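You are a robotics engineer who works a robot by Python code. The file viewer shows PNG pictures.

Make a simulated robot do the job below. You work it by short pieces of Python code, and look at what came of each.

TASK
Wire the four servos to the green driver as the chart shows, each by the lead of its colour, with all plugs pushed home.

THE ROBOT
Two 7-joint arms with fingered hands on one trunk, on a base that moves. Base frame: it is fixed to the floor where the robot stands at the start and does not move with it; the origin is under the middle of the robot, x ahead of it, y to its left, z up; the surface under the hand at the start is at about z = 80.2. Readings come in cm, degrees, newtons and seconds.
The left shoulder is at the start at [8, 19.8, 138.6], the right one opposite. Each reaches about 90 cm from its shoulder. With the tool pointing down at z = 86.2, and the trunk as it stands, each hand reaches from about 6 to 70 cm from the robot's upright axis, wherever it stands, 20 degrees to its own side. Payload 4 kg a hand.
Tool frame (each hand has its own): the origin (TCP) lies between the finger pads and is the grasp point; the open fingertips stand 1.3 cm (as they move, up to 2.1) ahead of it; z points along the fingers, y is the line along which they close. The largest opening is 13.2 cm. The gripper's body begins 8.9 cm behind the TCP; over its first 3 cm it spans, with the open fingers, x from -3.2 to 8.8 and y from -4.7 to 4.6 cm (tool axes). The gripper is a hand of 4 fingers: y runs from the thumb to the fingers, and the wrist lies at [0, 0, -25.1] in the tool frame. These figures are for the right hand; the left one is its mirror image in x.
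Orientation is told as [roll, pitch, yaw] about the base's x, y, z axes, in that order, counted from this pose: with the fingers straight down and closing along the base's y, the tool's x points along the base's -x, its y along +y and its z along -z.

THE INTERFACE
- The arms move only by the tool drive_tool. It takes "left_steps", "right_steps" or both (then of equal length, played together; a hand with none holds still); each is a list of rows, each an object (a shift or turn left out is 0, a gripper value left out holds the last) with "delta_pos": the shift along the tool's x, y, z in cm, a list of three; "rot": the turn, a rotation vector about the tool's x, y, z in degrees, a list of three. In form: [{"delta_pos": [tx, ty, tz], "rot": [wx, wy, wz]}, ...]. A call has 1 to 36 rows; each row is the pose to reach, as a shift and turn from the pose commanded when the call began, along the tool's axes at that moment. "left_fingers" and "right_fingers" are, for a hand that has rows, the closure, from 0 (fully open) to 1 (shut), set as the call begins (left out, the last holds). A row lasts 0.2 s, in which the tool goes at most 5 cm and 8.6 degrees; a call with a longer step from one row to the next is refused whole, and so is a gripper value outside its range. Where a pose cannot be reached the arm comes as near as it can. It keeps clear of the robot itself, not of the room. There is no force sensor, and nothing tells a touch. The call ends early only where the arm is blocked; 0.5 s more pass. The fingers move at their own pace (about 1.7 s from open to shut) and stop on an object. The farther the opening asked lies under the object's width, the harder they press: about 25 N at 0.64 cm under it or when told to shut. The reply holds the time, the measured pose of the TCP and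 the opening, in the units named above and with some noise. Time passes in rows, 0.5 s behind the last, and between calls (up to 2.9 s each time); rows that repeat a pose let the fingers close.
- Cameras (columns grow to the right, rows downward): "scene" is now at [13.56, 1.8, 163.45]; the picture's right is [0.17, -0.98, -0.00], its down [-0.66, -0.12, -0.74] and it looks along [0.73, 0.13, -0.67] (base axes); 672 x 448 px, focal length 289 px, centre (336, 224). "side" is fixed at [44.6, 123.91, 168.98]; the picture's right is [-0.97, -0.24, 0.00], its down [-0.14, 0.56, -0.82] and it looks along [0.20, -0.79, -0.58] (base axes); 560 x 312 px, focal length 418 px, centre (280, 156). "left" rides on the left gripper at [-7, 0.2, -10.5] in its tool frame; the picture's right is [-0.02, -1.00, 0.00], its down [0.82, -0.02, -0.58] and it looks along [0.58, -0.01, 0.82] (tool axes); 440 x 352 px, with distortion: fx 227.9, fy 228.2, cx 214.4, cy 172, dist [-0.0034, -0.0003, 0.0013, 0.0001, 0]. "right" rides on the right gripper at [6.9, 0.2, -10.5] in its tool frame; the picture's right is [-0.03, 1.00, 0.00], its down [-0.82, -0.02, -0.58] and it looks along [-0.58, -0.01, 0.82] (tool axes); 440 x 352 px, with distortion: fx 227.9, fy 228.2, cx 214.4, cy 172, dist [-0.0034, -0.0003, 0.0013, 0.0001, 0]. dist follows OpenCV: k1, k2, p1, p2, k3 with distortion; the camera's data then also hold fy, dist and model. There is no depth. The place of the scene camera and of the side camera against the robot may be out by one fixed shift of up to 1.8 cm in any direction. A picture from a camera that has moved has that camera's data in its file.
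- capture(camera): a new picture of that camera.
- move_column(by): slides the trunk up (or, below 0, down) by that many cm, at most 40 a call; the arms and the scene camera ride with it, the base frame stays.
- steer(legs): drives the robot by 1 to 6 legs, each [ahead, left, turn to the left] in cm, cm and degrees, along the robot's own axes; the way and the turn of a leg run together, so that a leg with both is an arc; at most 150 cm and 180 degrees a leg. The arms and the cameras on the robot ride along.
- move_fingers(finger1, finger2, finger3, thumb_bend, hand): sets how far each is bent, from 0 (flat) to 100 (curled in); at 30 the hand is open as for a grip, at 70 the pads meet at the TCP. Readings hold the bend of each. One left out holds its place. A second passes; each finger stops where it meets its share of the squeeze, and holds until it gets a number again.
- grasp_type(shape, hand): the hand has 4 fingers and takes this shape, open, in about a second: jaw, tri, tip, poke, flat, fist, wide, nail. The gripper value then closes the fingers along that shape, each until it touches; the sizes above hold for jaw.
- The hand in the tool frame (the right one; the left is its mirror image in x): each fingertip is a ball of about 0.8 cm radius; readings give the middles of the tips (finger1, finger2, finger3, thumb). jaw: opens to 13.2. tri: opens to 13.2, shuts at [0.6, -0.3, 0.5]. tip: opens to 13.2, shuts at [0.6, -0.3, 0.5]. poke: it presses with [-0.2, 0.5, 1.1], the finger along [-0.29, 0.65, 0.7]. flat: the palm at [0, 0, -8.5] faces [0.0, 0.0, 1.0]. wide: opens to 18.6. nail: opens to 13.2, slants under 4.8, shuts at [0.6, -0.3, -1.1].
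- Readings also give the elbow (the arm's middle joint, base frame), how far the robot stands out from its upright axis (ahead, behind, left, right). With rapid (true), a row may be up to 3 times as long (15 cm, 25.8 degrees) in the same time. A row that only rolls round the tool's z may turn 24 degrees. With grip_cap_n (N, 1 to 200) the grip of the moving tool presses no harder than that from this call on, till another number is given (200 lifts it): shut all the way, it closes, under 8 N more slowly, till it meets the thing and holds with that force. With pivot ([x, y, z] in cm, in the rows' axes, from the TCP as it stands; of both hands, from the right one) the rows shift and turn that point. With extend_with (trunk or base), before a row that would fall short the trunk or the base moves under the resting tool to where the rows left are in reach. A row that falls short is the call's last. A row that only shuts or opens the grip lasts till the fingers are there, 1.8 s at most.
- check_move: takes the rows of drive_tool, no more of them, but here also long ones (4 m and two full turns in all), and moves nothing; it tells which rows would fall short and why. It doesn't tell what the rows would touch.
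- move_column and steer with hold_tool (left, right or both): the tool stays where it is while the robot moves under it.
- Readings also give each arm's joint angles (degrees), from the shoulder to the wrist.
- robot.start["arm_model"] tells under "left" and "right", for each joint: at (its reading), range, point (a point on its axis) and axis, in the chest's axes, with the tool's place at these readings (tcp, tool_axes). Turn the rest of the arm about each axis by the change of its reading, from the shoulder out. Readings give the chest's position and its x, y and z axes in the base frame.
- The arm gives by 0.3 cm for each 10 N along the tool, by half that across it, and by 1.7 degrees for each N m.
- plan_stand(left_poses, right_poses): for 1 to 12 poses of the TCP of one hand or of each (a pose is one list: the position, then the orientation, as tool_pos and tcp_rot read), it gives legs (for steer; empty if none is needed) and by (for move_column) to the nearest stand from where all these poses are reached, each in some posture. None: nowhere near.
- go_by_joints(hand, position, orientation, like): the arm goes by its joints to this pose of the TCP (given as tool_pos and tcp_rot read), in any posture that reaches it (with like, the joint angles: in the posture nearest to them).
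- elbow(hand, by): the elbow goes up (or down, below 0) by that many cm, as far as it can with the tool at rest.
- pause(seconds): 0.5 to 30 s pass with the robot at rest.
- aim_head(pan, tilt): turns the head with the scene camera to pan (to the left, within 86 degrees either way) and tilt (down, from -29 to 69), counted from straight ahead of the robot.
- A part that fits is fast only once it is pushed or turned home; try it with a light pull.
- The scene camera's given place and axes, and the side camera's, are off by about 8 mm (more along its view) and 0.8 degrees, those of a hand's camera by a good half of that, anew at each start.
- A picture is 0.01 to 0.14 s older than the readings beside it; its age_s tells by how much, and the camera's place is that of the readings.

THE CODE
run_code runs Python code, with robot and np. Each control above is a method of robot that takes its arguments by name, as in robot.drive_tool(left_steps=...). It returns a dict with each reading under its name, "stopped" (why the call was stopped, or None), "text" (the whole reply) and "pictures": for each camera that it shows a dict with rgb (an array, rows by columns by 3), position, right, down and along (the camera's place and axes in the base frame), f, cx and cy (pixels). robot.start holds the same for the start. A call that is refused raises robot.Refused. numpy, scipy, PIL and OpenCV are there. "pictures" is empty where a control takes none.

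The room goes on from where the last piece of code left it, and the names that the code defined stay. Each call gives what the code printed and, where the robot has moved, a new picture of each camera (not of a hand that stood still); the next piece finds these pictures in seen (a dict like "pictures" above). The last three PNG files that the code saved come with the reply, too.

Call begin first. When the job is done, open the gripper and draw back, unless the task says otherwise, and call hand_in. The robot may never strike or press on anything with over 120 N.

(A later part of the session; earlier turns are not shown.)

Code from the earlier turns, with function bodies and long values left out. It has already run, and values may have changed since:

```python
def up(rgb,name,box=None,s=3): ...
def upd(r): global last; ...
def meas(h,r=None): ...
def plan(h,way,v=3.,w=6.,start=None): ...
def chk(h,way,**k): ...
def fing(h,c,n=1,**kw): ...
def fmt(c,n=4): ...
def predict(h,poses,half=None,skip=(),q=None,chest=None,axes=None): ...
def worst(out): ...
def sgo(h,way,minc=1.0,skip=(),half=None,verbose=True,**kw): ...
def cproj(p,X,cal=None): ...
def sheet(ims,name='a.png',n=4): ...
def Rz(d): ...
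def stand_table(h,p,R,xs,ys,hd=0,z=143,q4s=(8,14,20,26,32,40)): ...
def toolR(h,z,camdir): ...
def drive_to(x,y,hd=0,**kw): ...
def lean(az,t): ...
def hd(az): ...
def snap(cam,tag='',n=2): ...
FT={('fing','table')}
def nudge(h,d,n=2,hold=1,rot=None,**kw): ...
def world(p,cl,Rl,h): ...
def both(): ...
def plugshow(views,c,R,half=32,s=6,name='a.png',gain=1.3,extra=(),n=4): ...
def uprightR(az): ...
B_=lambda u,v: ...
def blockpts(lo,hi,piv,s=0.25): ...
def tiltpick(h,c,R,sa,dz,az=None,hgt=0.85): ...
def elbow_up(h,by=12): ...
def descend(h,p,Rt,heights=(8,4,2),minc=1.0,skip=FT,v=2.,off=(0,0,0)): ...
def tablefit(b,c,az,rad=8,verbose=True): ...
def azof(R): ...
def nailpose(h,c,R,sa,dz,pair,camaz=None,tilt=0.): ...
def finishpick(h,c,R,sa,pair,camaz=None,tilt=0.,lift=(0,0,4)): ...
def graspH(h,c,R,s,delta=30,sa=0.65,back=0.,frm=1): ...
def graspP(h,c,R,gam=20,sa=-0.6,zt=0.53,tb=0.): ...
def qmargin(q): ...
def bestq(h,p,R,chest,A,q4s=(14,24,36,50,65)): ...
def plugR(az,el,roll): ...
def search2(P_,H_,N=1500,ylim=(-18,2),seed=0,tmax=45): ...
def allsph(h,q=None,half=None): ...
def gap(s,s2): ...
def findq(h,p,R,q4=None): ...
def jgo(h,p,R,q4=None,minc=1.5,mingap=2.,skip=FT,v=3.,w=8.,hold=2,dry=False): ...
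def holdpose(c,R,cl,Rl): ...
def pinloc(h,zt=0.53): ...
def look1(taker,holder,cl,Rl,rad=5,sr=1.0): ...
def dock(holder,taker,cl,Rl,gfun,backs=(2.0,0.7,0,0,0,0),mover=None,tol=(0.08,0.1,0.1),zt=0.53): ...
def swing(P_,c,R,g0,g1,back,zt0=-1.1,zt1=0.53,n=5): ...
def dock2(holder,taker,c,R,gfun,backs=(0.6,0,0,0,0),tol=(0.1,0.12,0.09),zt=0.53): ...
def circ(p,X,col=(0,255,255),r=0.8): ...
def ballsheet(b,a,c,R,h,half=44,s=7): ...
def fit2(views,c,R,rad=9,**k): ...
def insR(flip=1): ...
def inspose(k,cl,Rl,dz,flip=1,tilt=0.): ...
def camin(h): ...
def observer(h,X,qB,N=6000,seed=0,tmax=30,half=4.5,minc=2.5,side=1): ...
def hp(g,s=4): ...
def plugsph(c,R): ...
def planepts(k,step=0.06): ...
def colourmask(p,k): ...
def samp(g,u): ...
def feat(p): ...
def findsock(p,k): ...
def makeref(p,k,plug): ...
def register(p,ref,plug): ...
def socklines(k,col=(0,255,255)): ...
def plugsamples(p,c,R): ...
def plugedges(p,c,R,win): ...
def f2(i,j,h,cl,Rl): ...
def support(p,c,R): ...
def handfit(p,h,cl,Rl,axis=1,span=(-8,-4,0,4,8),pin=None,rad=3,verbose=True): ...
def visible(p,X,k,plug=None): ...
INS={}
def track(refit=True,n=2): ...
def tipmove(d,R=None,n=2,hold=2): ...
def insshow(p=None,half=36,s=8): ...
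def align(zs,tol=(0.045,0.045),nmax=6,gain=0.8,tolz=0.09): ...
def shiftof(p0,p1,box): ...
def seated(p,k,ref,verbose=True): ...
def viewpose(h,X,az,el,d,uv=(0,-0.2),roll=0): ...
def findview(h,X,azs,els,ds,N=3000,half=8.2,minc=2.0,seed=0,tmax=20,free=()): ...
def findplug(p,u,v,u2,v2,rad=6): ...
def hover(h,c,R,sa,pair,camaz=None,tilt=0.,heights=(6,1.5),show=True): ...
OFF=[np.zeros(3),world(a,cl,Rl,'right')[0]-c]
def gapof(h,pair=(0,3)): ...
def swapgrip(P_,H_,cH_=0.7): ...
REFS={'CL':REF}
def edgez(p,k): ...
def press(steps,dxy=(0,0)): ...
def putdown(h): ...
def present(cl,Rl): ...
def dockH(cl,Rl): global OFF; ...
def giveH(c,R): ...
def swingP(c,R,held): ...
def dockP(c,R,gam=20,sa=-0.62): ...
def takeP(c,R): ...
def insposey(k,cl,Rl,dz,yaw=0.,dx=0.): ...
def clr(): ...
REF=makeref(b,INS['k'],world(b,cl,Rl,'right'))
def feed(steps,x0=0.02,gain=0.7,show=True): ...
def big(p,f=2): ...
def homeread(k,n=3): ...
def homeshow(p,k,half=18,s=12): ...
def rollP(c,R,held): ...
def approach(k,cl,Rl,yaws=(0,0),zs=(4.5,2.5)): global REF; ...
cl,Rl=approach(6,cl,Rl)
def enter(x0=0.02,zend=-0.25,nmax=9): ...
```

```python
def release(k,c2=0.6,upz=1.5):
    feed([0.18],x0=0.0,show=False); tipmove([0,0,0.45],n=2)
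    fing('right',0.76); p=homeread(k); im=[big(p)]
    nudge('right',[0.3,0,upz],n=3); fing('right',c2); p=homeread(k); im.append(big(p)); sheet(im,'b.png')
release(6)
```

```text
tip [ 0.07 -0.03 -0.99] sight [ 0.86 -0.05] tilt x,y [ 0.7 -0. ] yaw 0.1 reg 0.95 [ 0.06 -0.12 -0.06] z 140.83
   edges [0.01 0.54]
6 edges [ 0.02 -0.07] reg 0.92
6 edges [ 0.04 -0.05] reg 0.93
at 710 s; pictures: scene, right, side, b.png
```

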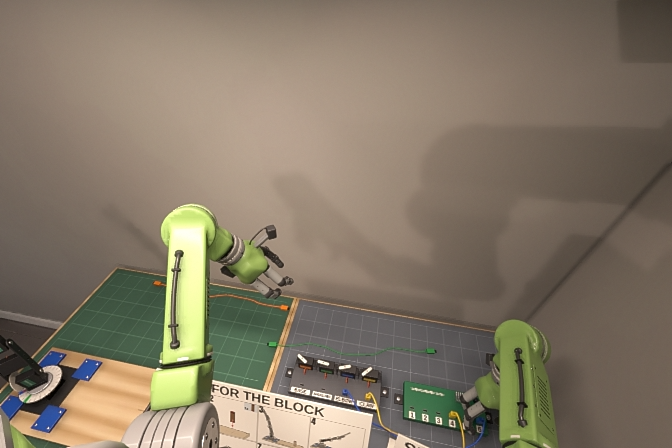

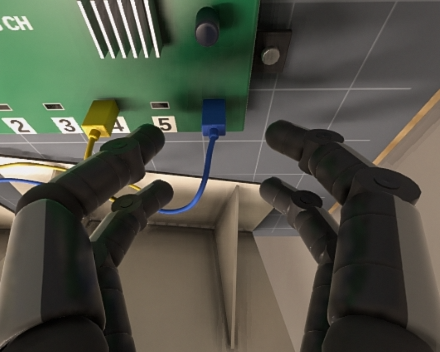

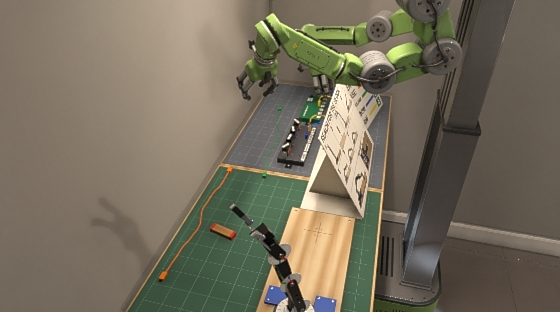

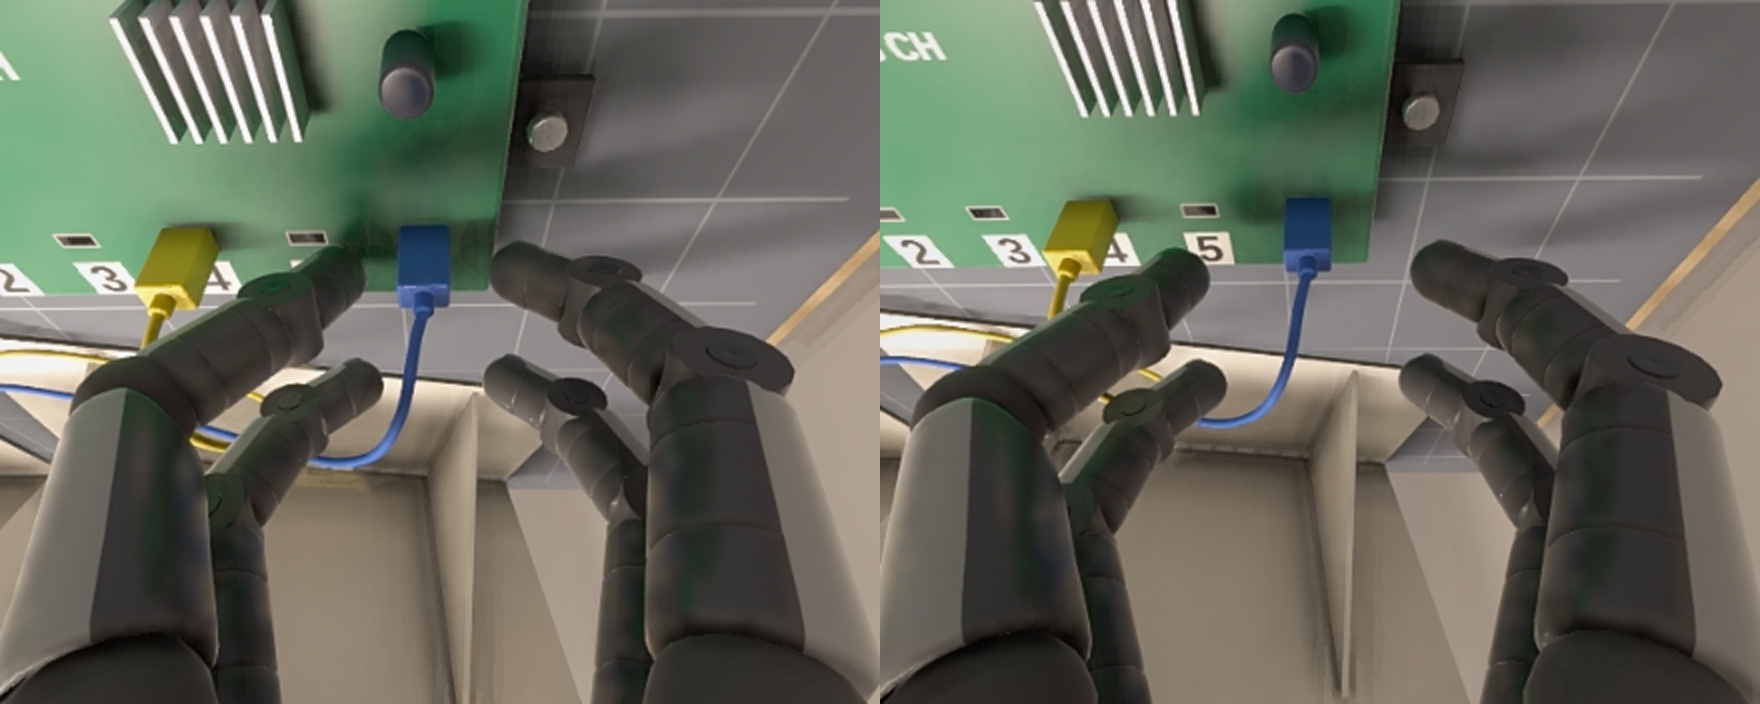

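```python
pp,Rt=meas('right'); sgo('right',[(pp+[1.5,0,3],Rt),(pp+[5,1,7],Rt)],skip=FT,v=1.5,hold=2)
p=homeread(6); print(edgez(p,4)); up(big(p,1),'b.png',s=2)
l_=snap('left','',2); print(cproj(l_,np.array([76.05,16.4,80.8]))); cGL,RGL=tablefit(l_,np.array([76.05,16.4,80.7]),90); print(azof(RGL))
p,Rt=nailpose('right',cGL,RGL,-0.68,0,1,None,3)
stand_table('right',p,Rt,[22,24,26,28,30],[0,2,4,6,8,10],z=141,q4s=(6,10,14))
p,Rt=nailpose('left',cGL,RGL,-0.68,0,1,None,3)
stand_table('left',p,Rt,[16,20,24,28],[-22,-18,-14,-10,-6],z=141,q4s=(6,10,14))
```

```text
right [ 69.44 -39.24  93.15] [  -0.8  -19.7 -179.7] q [  14.  -15.   86.   16.   46. -134.  126.] pred [  13.  -15.   85.   16.   46. -134.  126.] z 140.76 | fing-driver 7.5, fing-wallR 9.7, neck-wall 10.9
6 edges [ 0.03 -0.04] reg 0.92
[ 0.   -0.02]
[[212.89 187.66]]
plug c [75.99 15.95 80.7 ] axis [-0.11, 0.994, -0.001] w [-0.992, -0.109, 0.063] n [39] res [0.23] sd [0.03 0.03 0.04 2.54 2.85 1.27] off []
96.29878046630171
   x: [22, 24, 26, 28, 30]
   0     -         -         -      3.7/ 2.5  3.0/ 2.0
   2     -         -      3.6/ 2.3  2.7/ 1.6  2.3/ 1.3
   4     -      3.2/ 2.5  2.5/ 1.3  2.0/ 0.9  1.8/ 0.8
   6     -      2.5/ 1.3  1.8/ 0.7  1.5/ 0.5  1.4/ 0.4
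   8  2.9/ 1.6  1.8/ 0.7  1.4/ 0.2  1.1/ 0.1  1.1/ 0.0
  10  2.0/ 0.8  1.3/ 0.2  1.0/-0.1  0.8/-0.2  0.8/-0.2
   x: [16, 20, 24, 28]
 -22     -      1.2/ 0.0  0.4/-0.7  0.2/-0.8
 -18  2.4/ 1.7  0.8/-0.3  0.2/-0.8  0.2/-0.8
 -14  1.9/ 0.8  0.5/-0.5  0.1/-0.8  0.2/-0.7
 -10  1.5/ 0.4  0.3/-0.7  0.0/-0.9  0.2/-0.8
  -6  1.4/ 0.3  0.3/-0.7 -0.0/-1.0  0.2/-0.8
at 712 s; pictures: scene, right, side, b.png
```

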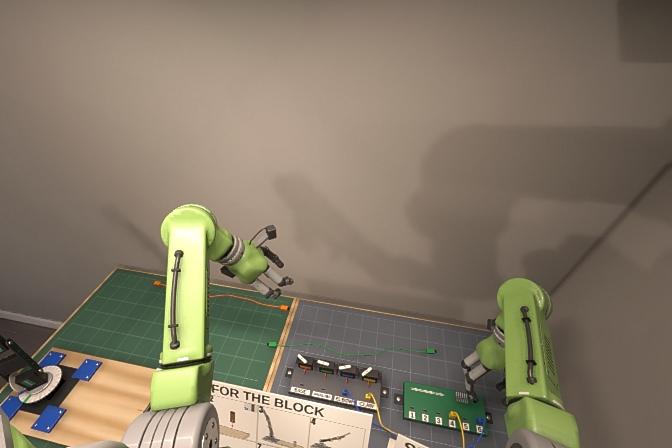

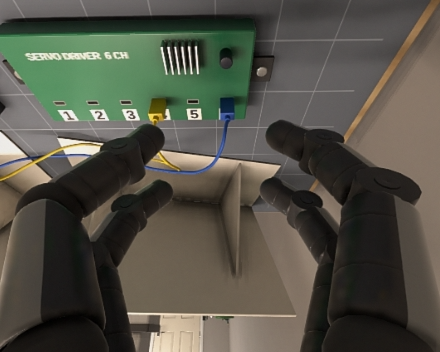

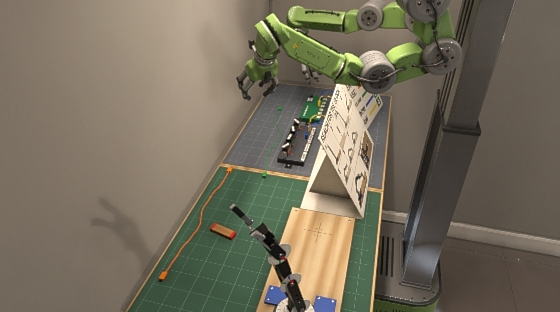

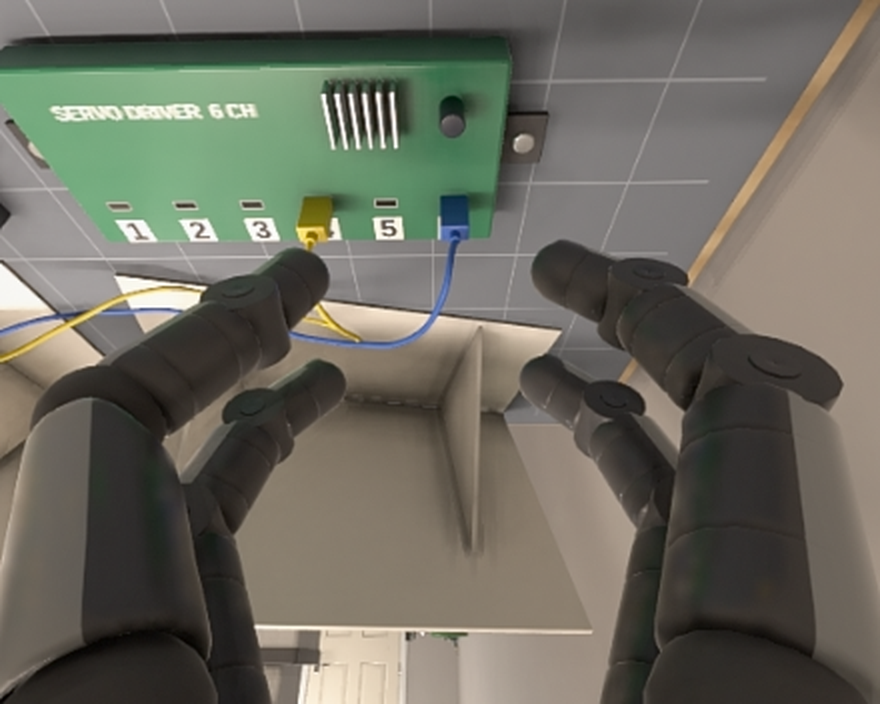

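```python
r=jgo('left',[80,26,113],toolR('left',lean(120,30),hd(-60)),q4=30)
r=jgo('right',[78,-10,100],toolR('right',lean(96,3),hd(96)))
drive_to(28.2,0.0); both()
upd(robot.grasp_type(shape='nail',hand='right')); fing('right',0.84)
p,Rt=nailpose('right',cGL,RGL,-0.68,0,1,None,3)
r=jgo('right',p+[0,0,11],Rt,q4=12); both()
print(chk('right',[(p+[0,0,-0.2],Rt)])); o=predict('right',plan('right',[(p,Rt)],3,8)[2],skip=FT); print(fmt(worst(o)),o[-1][0].round())
```

```text
left [ 80.1   26.21 112.84] err 0.3 q [  36.   -0.   84.   30.   94. -150.   69.] plan [  36.    0.   84.   30.   94. -149.   69.] z 140.76 fing-wall 8.5, cam-wall 11.1 | path fing-wall 7.9 gap 24.7
right [78.05 -9.86 99.84] err 0.2 q [ -27.   -4.   77.   28.   43. -128.   66.] plan [ -27.   -4.   84.   18.   39. -122.   63.] z 140.78 fing-wall 9.3, upper-chart 9.5 | path fing-driver 7.8 gap 22.4
base [28.64, -0.16, -0.1] None
left [  36.    0.   84.   30.   94. -150.   69.] z 140.81 fing-wall 7.7, cam-wall 10.3, body-wall 10.3
right [ -27.   -4.   77.   28.   43. -128.   66.] z 140.81 fing-wall 8.7, upper-chart 8.7, fore-chart 9.1
right [76.37 13.35 90.98] err 0.1 q [ -41.   19.   49.   19.   31. -107.   69.] plan [ -41.   19.   53.   12.   30. -103.   67.] z 140.79 upper-chart 5.3, fing-servo 5.4 | path fing-servo 5.3 gap 12.6
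left [  36.   -0.   84.   30.   94. -150.   69.] z 140.79 fing-wall 7.8, body-wall 10.4, cam-wall 10.4
right [ -41.   19.   49.   19.   31. -107.   69.] z 140.79 upper-chart 5.3, fing-servo 5.4, fore-chart 5.7
every row is in reach
upper-chart 1.9, fore-chart 2.3, fing-servo 2.8, body-servo 4.6 [-41.  37.  15.  16.  21. -82.  59.]
at 724 s; pictures: scene, right, left, side
```

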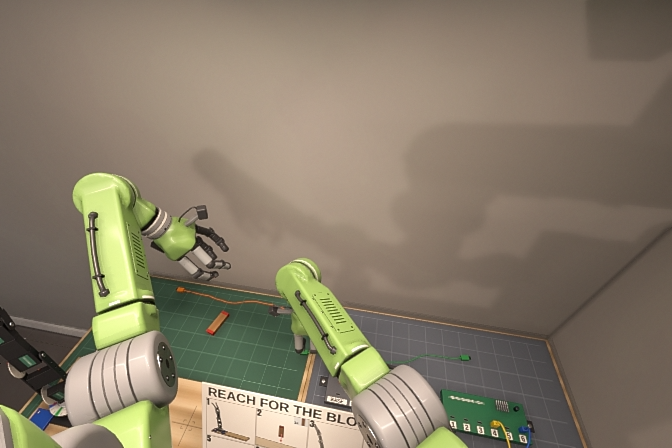

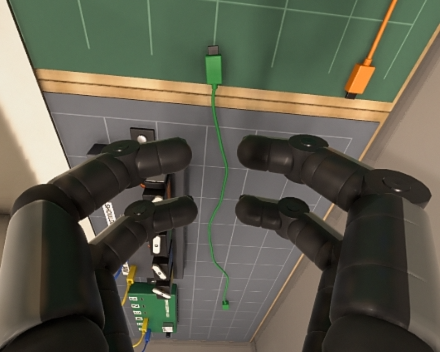

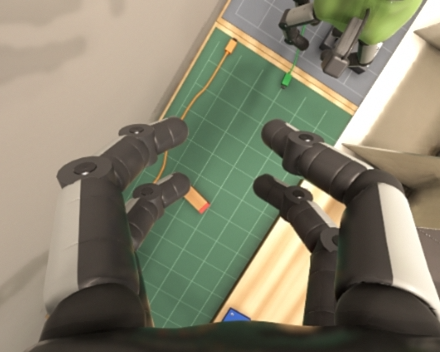

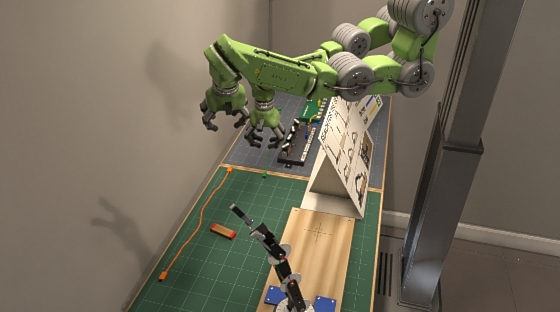

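```python
b=snap('right','',2); cGL,RGL=tablefit(b,cGL,azof(RGL)); cO,RO=findplug(b,360,78,352,95); print('orange',cO,azof(RO))
p,Rt=nailpose('right',cGL,RGL,-0.68,0,1,None,3)
ok=descend('right',p,Rt,(6,3.5),minc=1.5)
elbow_up('right'); both()
ok=ok and descend('right',p,Rt,(1.5,),minc=1.5); both()
b=snap('right','',2); cGL,RGL=tablefit(b,cGL,azof(RGL)); plugshow([b],cGL,RGL,half=70,s=3,name='b.png')
o=predict('right',plan('right',[(p+[0,0,-.15],Rt)],3,8)[2],skip=FT); print(fmt(worst(o)),o[-1][0].round(),chk('right',[(p+[0,0,-0.2],Rt)]))
```

```text
plug c [76.32 15.91 80.69] axis [-0.121, 0.992, -0.033] w [-0.991, -0.123, -0.055] n [85] res [0.1] sd [0.01 0.01 0.04 0.89 2.59 0.37] off []
plug c [88.75 16.33 80.68] axis [0.009, -0.998, -0.068] w [0.999, 0.006, 0.053] n [97] res [0.09] sd [0.02 0.02 0.04 0.91 0.96 0.59] off []
orange [88.75 16.33 80.68] -89.46151538475382
right [76.54 13.29 83.64] [  0.1  -2.9 -83. ] q [-41.  28.  32.  12.  23. -88.  60.] pred [-41.  31.  29.  12.  23. -87.  60.] z 141.05 | upper-chart 3.3, fing-servo 3.3, fore-chart 3.7
left [  36.   -1.   82.   32.   93. -149.   68.] z 141.79 fing-wall 7.7, body-wall 10.4, cam-wall 10.4
right [-41.  31.  31.   8.  22. -84.  59.] z 141.79 fing-servo 3.2, upper-chart 4.4, fore-chart 4.8
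right [76.51 13.4  81.7 ] [  0.   -2.9 -83.1] q [-41.  35.  25.   7.  20. -80.  58.] pred [-41.  40.  17.   8.  19. -78.  57.] z 141.59 | fing-servo 2.6, upper-chart 3.7, fore-chart 4.1
left [  36.   -1.   83.   30.   92. -148.   67.] z 141.59 fing-wall 7.8, cam-wall 10.4, body-wall 10.4
right [-41.  35.  25.   7.  20. -80.  58.] z 141.59 fing-servo 2.6, upper-chart 3.7, fore-chart 4.1
plug c [76.09 15.95 80.67] axis [-0.127, 0.986, -0.107] w [-0.992, -0.126, 0.014] n [159] res [0.17] sd [0.01 0.   0.04 0.63 0.97 0.2 ] off []
fing-servo 2.7, upper-chart 3.7, fore-chart 4.1, body-servo 4.5 [-41.  45.   6.  11.  19. -76.  56.] every row is in reach
at 731 s; pictures: scene, right, side, b.png
```

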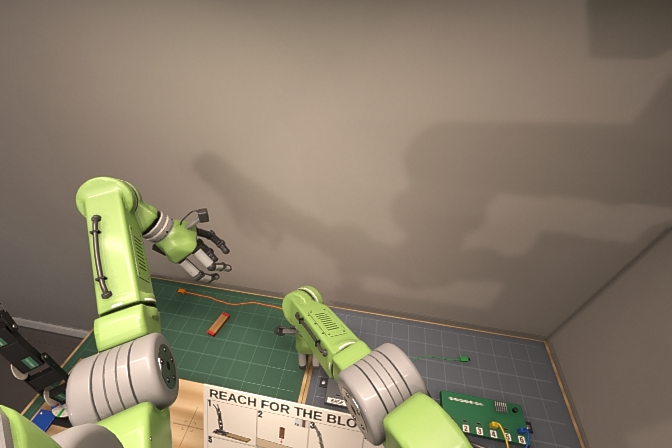

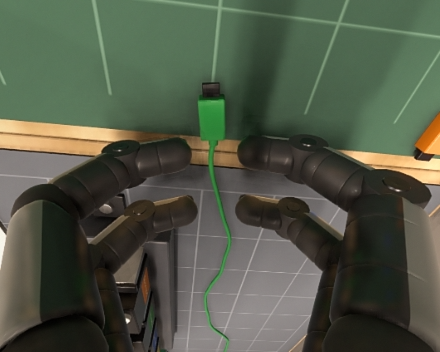

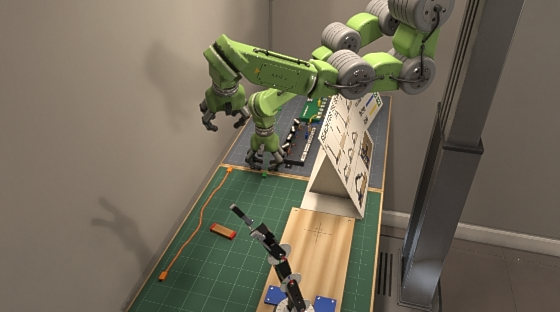

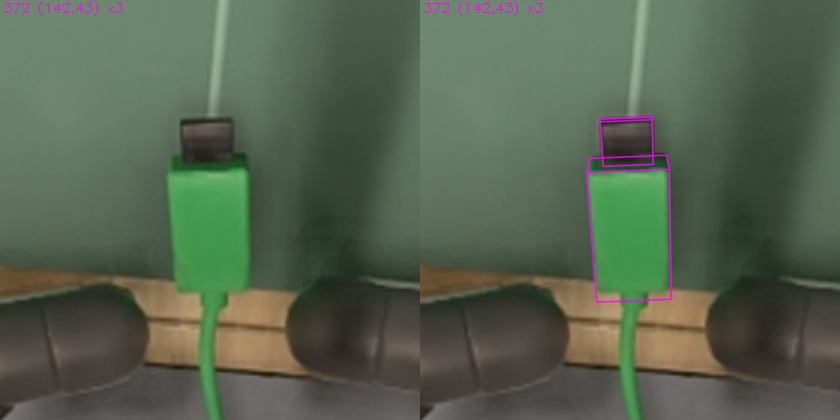

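```python
cl,Rl=finishpick('right',cGL,RGL,-0.62,1,None,tilt=3,lift=(0.8,-0.3,4)); both()
```

```text
pick err [ 0.1  -0.06 -0.04] height 0.36
touch z 79.93 wanted 80.02
[[1.71, 1.45, -1.03], [-1.88, 0.61, -0.85], [-1.73, -0.61, -0.9], [1.81, -1.47, -1.04]]
[[1.77, 1.32, -1.11], [-1.81, 0.64, -0.84], [-1.73, -0.61, -0.9], [1.82, -1.16, -1.11]]
plug c [76.98 15.76 84.53] axis [-0.216, 0.976, 0.009] w [-0.974, -0.215, -0.069] n [150] res [0.18] sd [0.02 0.01 0.03 0.8  0.69 0.3 ] off []
in hand [ 2.35  0.06 -0.54] [[0.99, -0.08, -0.07], [-0.09, -0.99, -0.07], [-0.06, 0.07, -1.0]] pinch in plug [-0.52 -0.02  0.6 ]
left [  36.   -0.   84.   29.   93. -149.   68.] z 141.09 fing-wall 7.7, body-wall 10.3, cam-wall 10.3
right [-41.  30.  33.   9.  23. -87.  59.] z 141.09 fing-servo 3.6, upper-chart 4.4, fore-chart 4.8
at 737 s; pictures: scene, right, side, a.png
```

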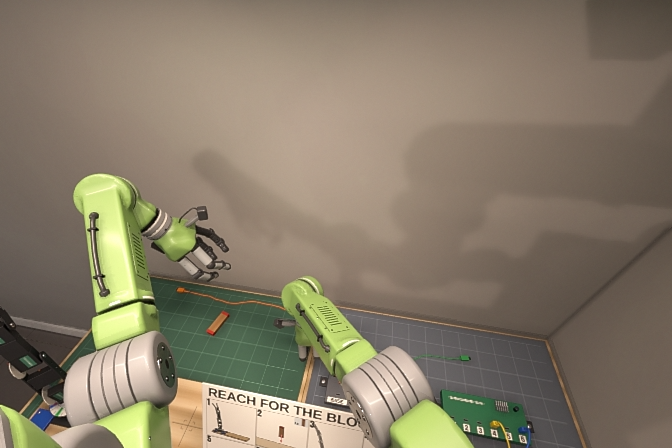

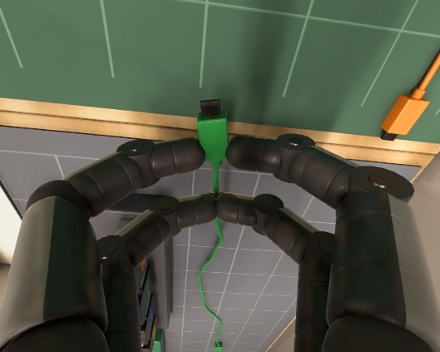

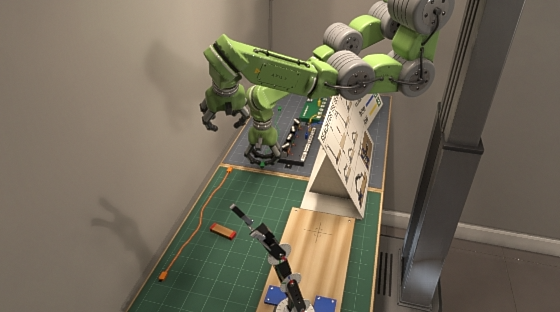

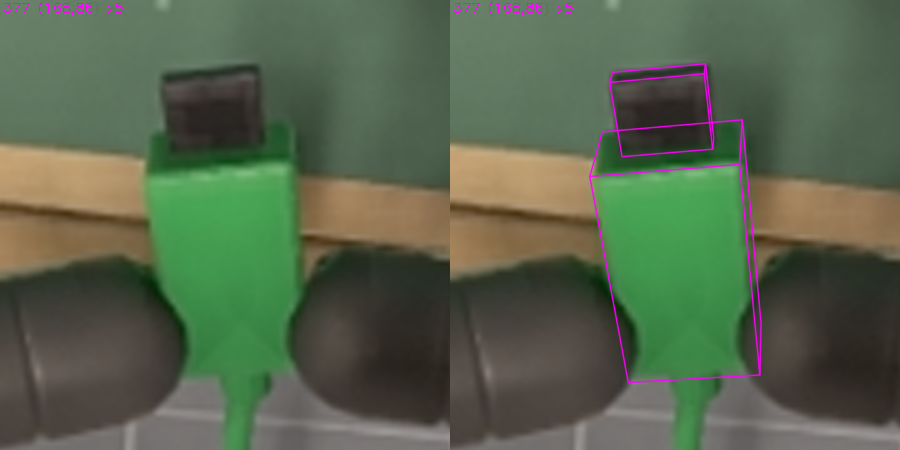

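```python
cl=np.array([2.5,0.06,-0.78])
p,Rt=meas('right'); sgo('right',[(p+[3,-2,7],Rt),(p+[4,-9,15],Rt)],skip=FT,v=1.5)
drive_to(28.1,-10); both()
s_=snap('scene','',1); up(s_['rgb'],'c.png',(240,270,540,448),4)
out=present(cl,Rl)
```

```text
right [81.34  4.39 98.86] [  0.   -3.1 -82.6] q [ -30.   12.   74.    6.   34. -113.   59.] pred [ -30.   12.   73.    7.   35. -114.   60.] z 141.09 | fing-wall 6.5, body-wall 7.5, neck-wall 7.7
base [27.65, -9.79, 0.0] None
left [  36.   -0.   84.   29.   93. -149.   68.] z 141.05 fing-wall 8.4, cam-wall 11.0, body-wall 11.0
right [ -30.   12.   74.    6.   34. -113.   59.] z 141.05 fing-wall 7.1, body-wall 8.2, neck-wall 8.4
right [ 77.15 -14.39 102.58] err 0.3 q [ -11.  -36.   96.   43.   51. -108.   40.] plan [ -11.  -31.   88.   51.   54. -113.   43.] z 141.04 fing-wall 11.4, fing-chart 13.3 | path fing-wall 7.2 gap 20.3
left [ 73.34  -4.97 106.68] err 0.1 q [   9.  -12.   93.    1.  110. -138.  117.] plan [   9.  -12.   83.   18.  117. -144.  127.] z 141.06 cam-wall 8.3, upper-chart 8.5 | path upper-chart 6.2 gap 4.2
plug c [ 76.82 -12.39 104.05] axis [-0.232, 0.903, 0.363] w [-0.949, -0.128, -0.286] n [143, 98] res [0.29, 0.17] sd [0.01 0.01 0.03 0.5  0.23 0.31] off [[-0.07, -0.03, 0.2]]
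[ 2.39  0.07 -0.6 ] [[0.99, -0.06, -0.08], [-0.06, -1.0, -0.04], [-0.08, 0.04, -1.0]]
[(4.335742875429417, 'fing', 'cam')]
at 752 s; pictures: scene, right, left, side, c.png, b.png
```

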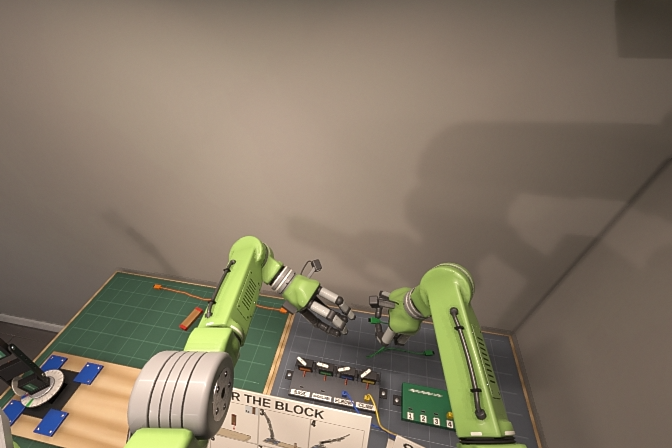

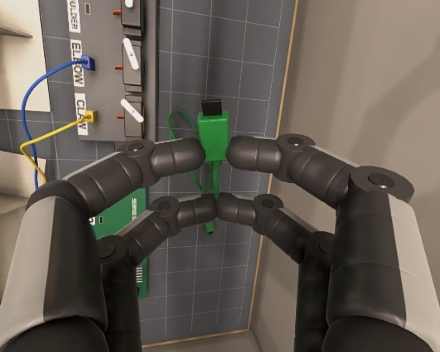

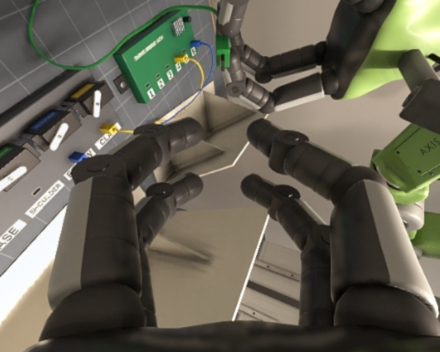

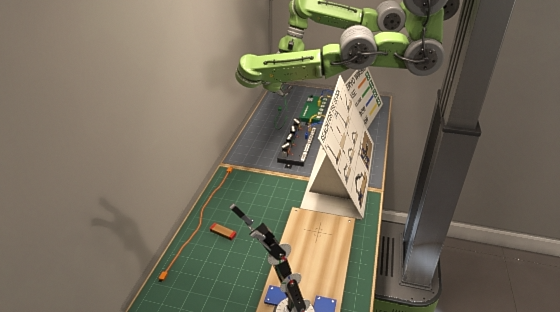

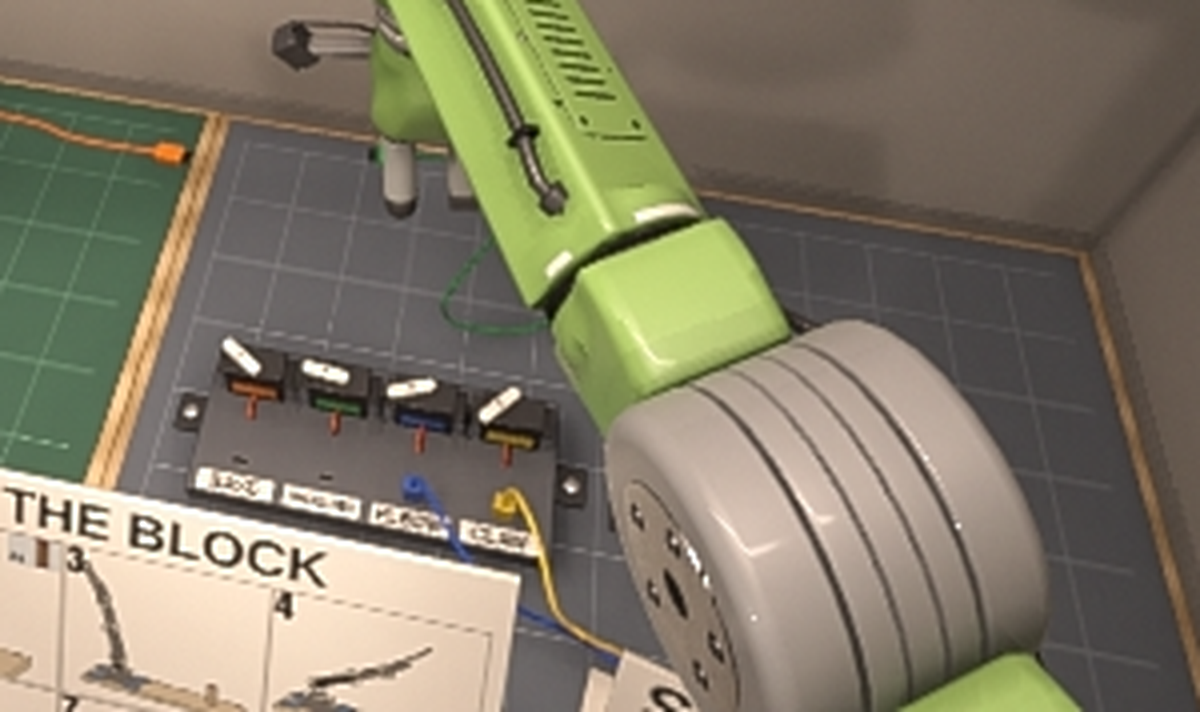

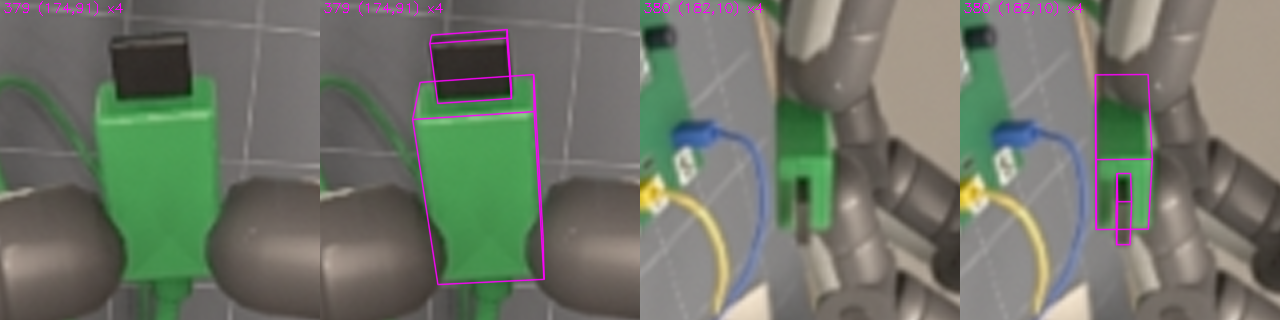

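```python
cl,Rl=out; b,a,c,R=dockH(cl,Rl)
```

```text
back 3 pinch [ 3.64  0.13 -0.01] vis-kin [-0.   -0.04  0.33]
 back 1.2 pinch [ 1.79 -0.08 -0.02] vis-kin [-0.07 -0.09  0.35]
 back 0.5 pinch [ 1.22 -0.02 -0.03] vis-kin [-0.1  -0.01  0.34]
 back 0 pinch [ 0.72 -0.11  0.  ] vis-kin [-0.05 -0.12  0.32]
[(0.11061072696122842, 'fing', 'fing'), (3.011437659813108, 'fing', 'cam')]
at 758 s; pictures: scene, right, side, a.png
```

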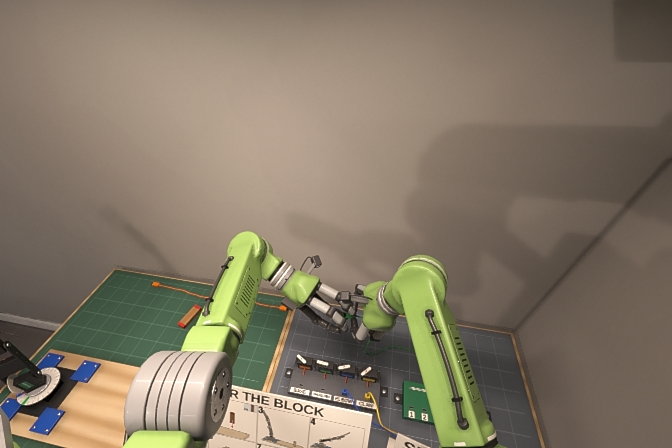

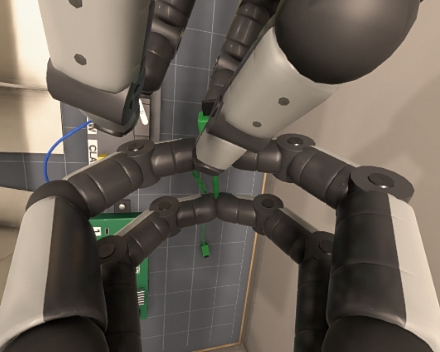

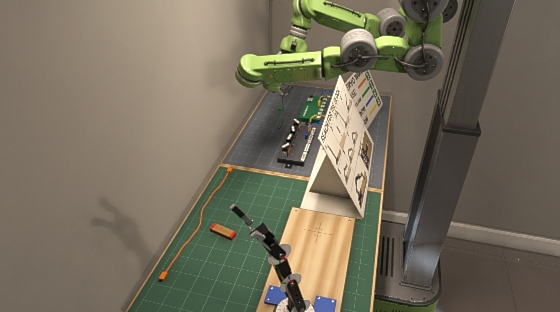

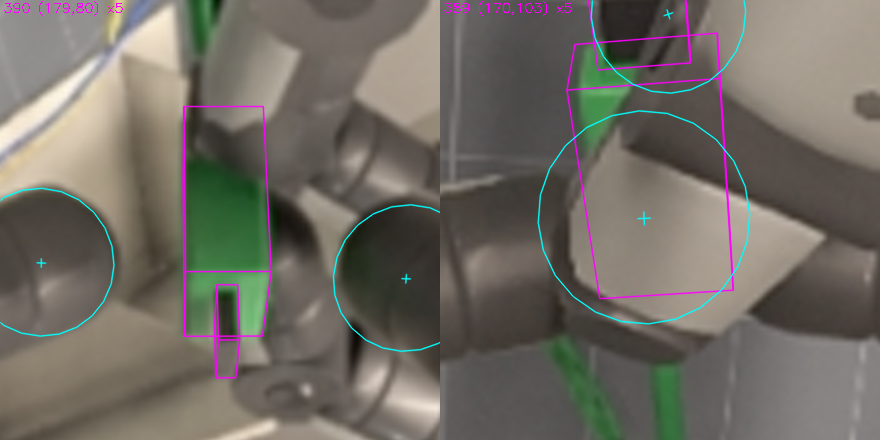

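```python
o=giveH(c,R)
if o is not None:
    c,R,held=o; o=swingP(c,R,held)
    if o is not None and np.linalg.norm(OFF[1])<0.4: c,R=dockP(*o)
```

```text
[[-1.78, 1.06, 0.49], [1.71, 0.55, 0.23], [1.76, -0.7, 0.28], [-1.77, -0.99, 0.56]]
left holds: pinch [ 0.71 -0.08 -0.08] support 6.191214084625244
right [ 76.11  -8.85 103.87] [103.9  73.3  21.3] q [   5.    3.   50.   14.  136. -130.    9.] pred [   5.    4.   49.   16.  136. -131.   10.] z 140.88 | upper-chart2 6.2, fore-chart2 6.6, neck-wall 9.3
[(2.157805695397242, 'fing', 'fing')] [-0.11  0.02  0.15]
 back 0.6 pinch [-1.27  0.05  0.02] held [-1.96  0.01  1.31] off [-0.11 -0.08  0.14]
 back 0 pinch [-0.67 -0.03 -0.02] held [-2.01  0.01  1.23] off [-0.1  -0.01  0.17]
at 774 s; pictures: scene, right, left, side, b.png, a.png
```

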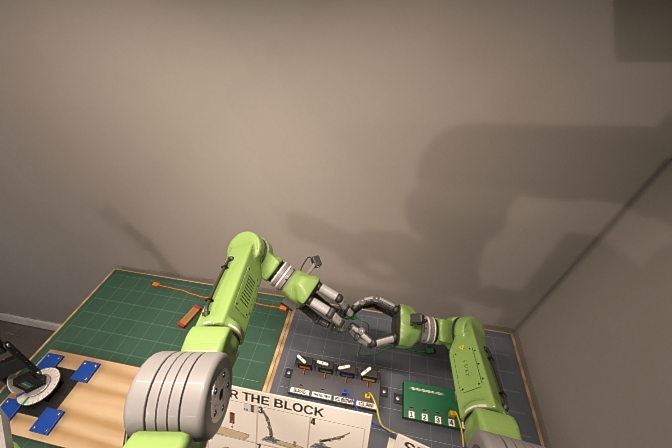

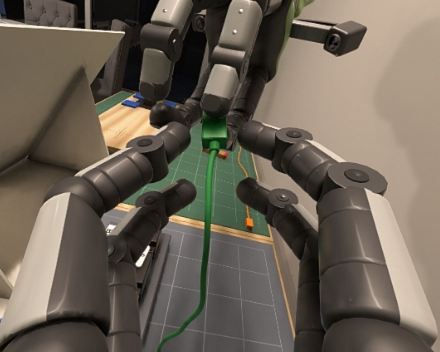

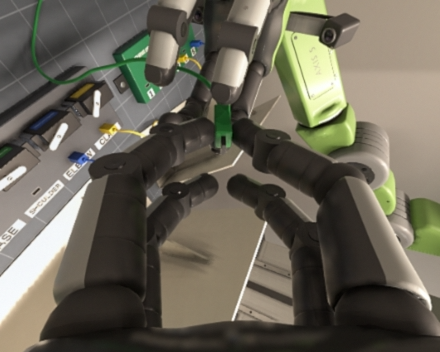

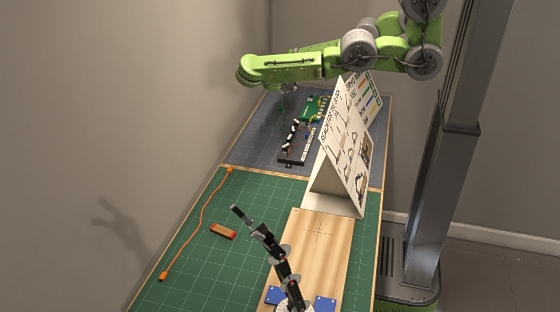

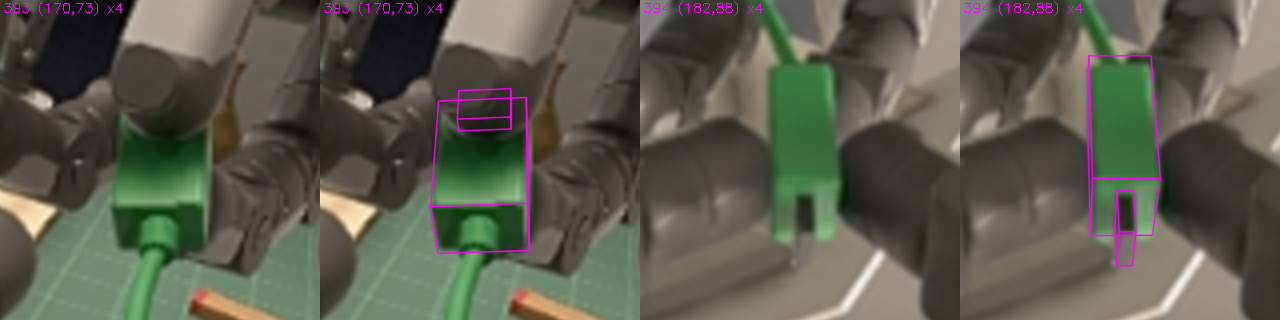

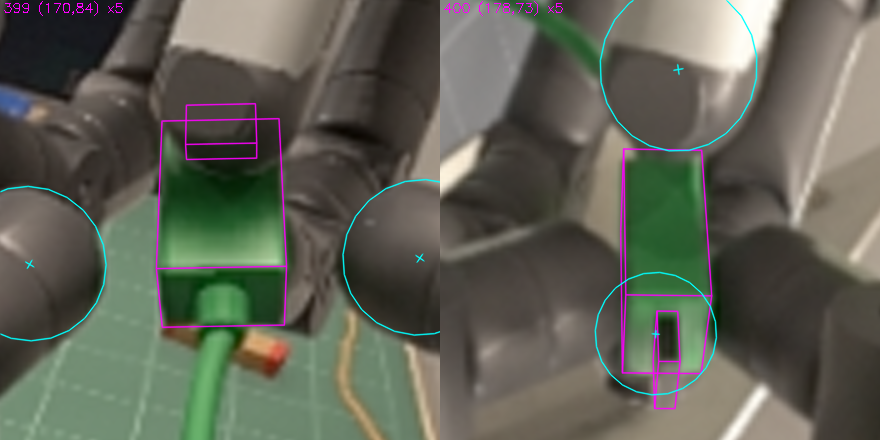

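```python
cl,Rl=takeP(c,R)
r=jgo('left',[80,26,113],toolR('left',lean(120,30),hd(-60)),q4=30)
r=jgo('right',[76,-12,103],toolR('right',lean(-20,14),hd(10)),v=2.5,w=7)
drive_to(24.3,-19); both()
b=snap('right','',2); handfit(b,'right',cl,Rl); up(big(b,1),'a.png',s=2); s_=snap('scene','',1); up(s_['rgb'],'c.png',(220,270,520,448),4)
```

```text
[[1.84, 1.16, 0.45], [-1.77, 0.61, 0.22], [-1.77, -0.46, 0.18], [1.92, -1.2, 0.52]]
two views: gamma 19.5 [1.94 0.07 1.11] pinch [-0.59  0.01  0.06]
grip: gamma 19.6 yaw -0.3 roll 2.3 pinch [-0.59  0.01  0.06] support 7.25
left [ 80.11  11.86 110.01] err 0.2 q [  18.  -26.   85.   59.   77. -132.   81.] plan [  18.  -27.   90.   54.   75. -129.   78.] z 140.83 fing-wall 8.7, upper-chart 9.6 | path cam-wall 8.6 gap 5.9
left [ 79.95  25.92 112.94] err 0.1 q [  36.   -1.   85.   30.   94. -150.   69.] plan [  36.   -0.   84.   30.   94. -149.   69.] z 140.83 fing-wall 8.7, cam-wall 11.3 | path fing-wall 7.8 gap 17.4
right [ 76.09 -12.03 102.8 ] err 0.2 q [ -19.    2.   91.    1.   58. -132.  148.] plan [ -19.    2.   80.   18.   67. -145.  158.] z 141.0 cam-wall 5.6, neck-wall 7.1 | path upper-chart2 4.6 gap 26.1
base [24.44, -19.02, -0.0] None
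left [  36.   -1.   85.   30.   94. -150.   69.] z 140.92 fing-wall 12.3, fing-chart 13.7, upper-chart 14.4
right [ -19.    2.   91.    1.   58. -132.  148.] z 140.92 cam-wall 9.3, upper-wallR 10.3, neck-wall 10.8
grip: gamma 18.8 yaw -1.3 roll -0.6 pinch [-0.56  0.01  0.09] support 8.28
at 791 s; pictures: scene, right, left, side, b.png, a.png, c.png
```

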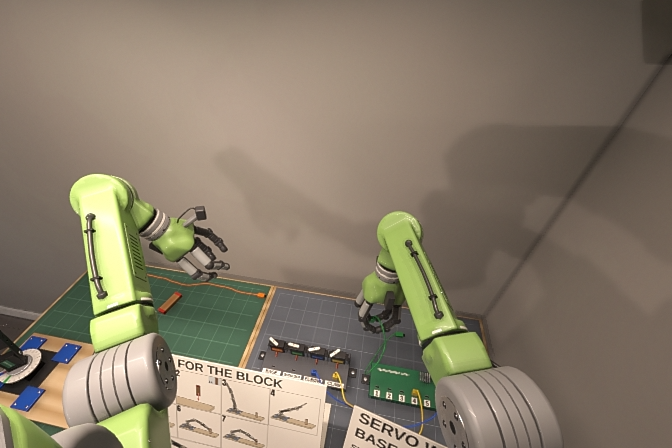

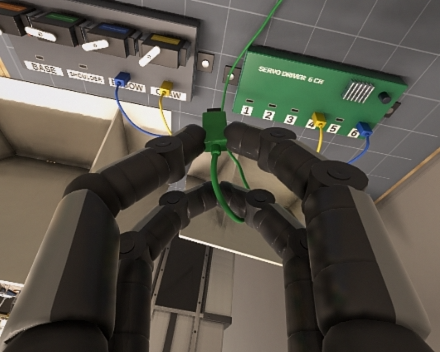

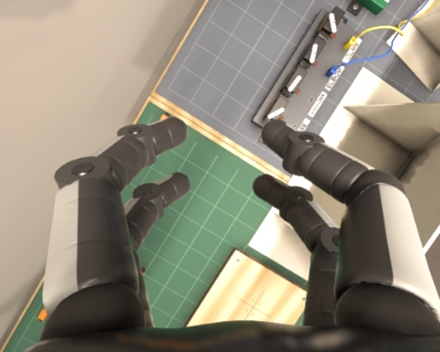

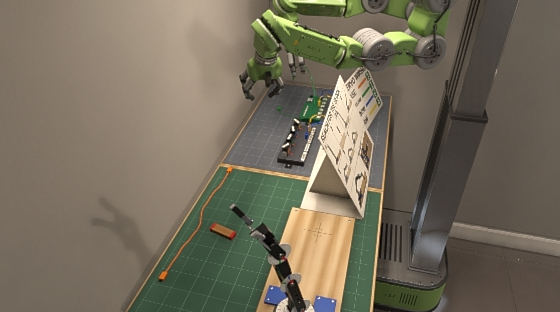

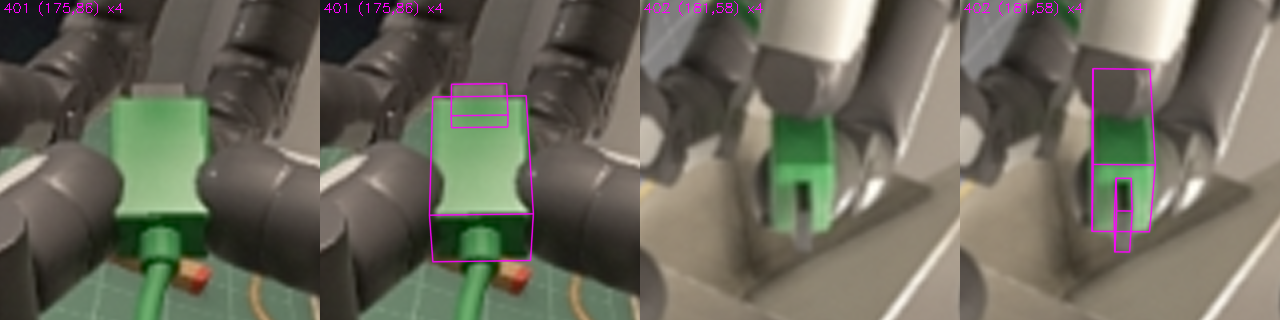

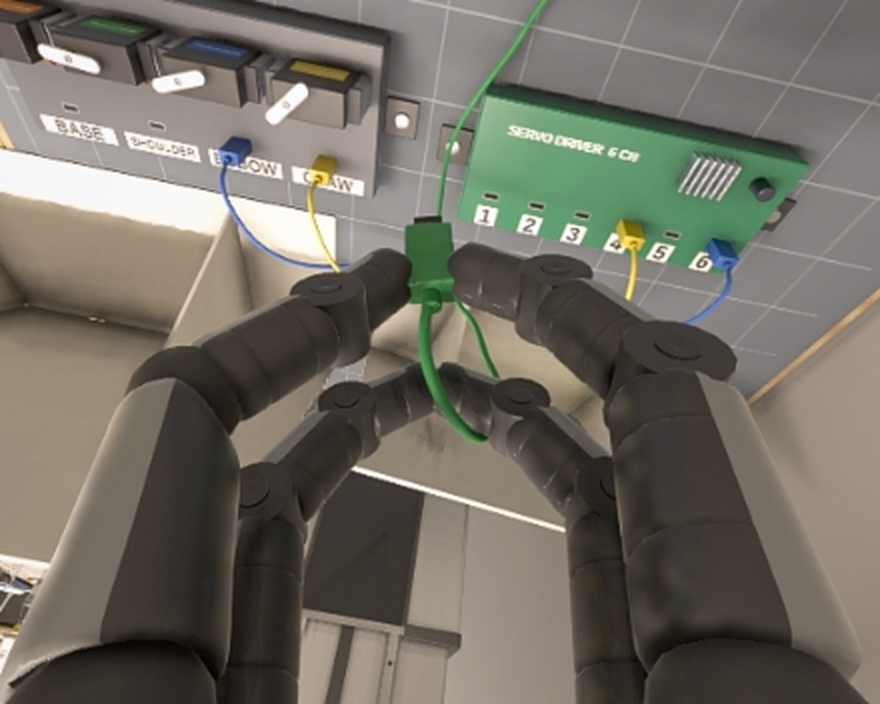

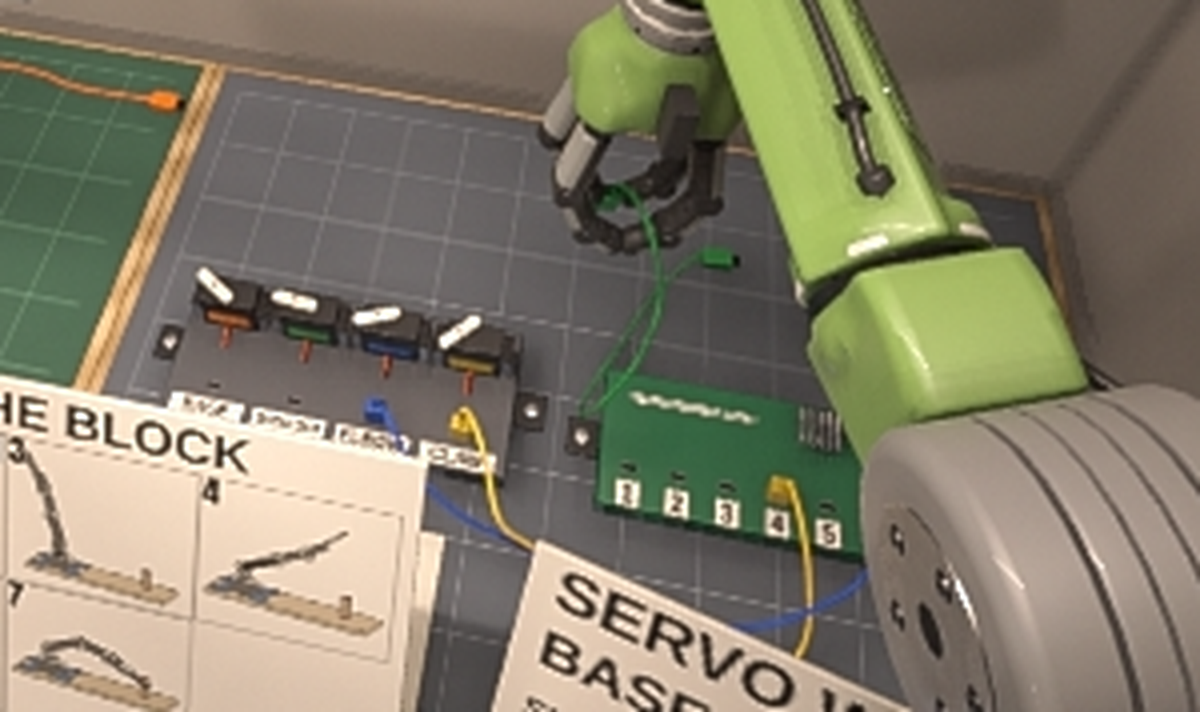

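```python
cl,Rl=handfit(b,'right',cl,Rl)
r=sgo('right',[insposey('EL',cl,Rl,13,25,1.5),insposey('SH',cl,Rl,11,25,1),insposey('SH',cl,Rl,7,14)],skip=FT,v=1.5,hold=2)
b=snap('right','',2); handfit(b,'right',cl,Rl); up(big(b,1),'a.png',s=2); s_=snap('scene','',1); up(s_['rgb'],'c.png',(220,270,520,448),4)
```

```text
grip: gamma 18.8 yaw -1.3 roll -0.6 pinch [-0.56  0.01  0.09] support 8.28
right [64.67 -1.1  92.82] [   1.8  -18.6 -168.2] q [ -45.   37.   38.    4.   48. -117.  161.] pred [ -45.   38.   34.    7.   48. -118.  161.] z 140.92 | fing-servo 5.4, fing-chart 6.1, body-chart 6.1
grip: gamma 18.7 yaw -1.3 roll -1.0 pinch [-0.56  0.01  0.09] support 7.79
at 796 s; pictures: scene, right, left, side, a.png, c.png
```

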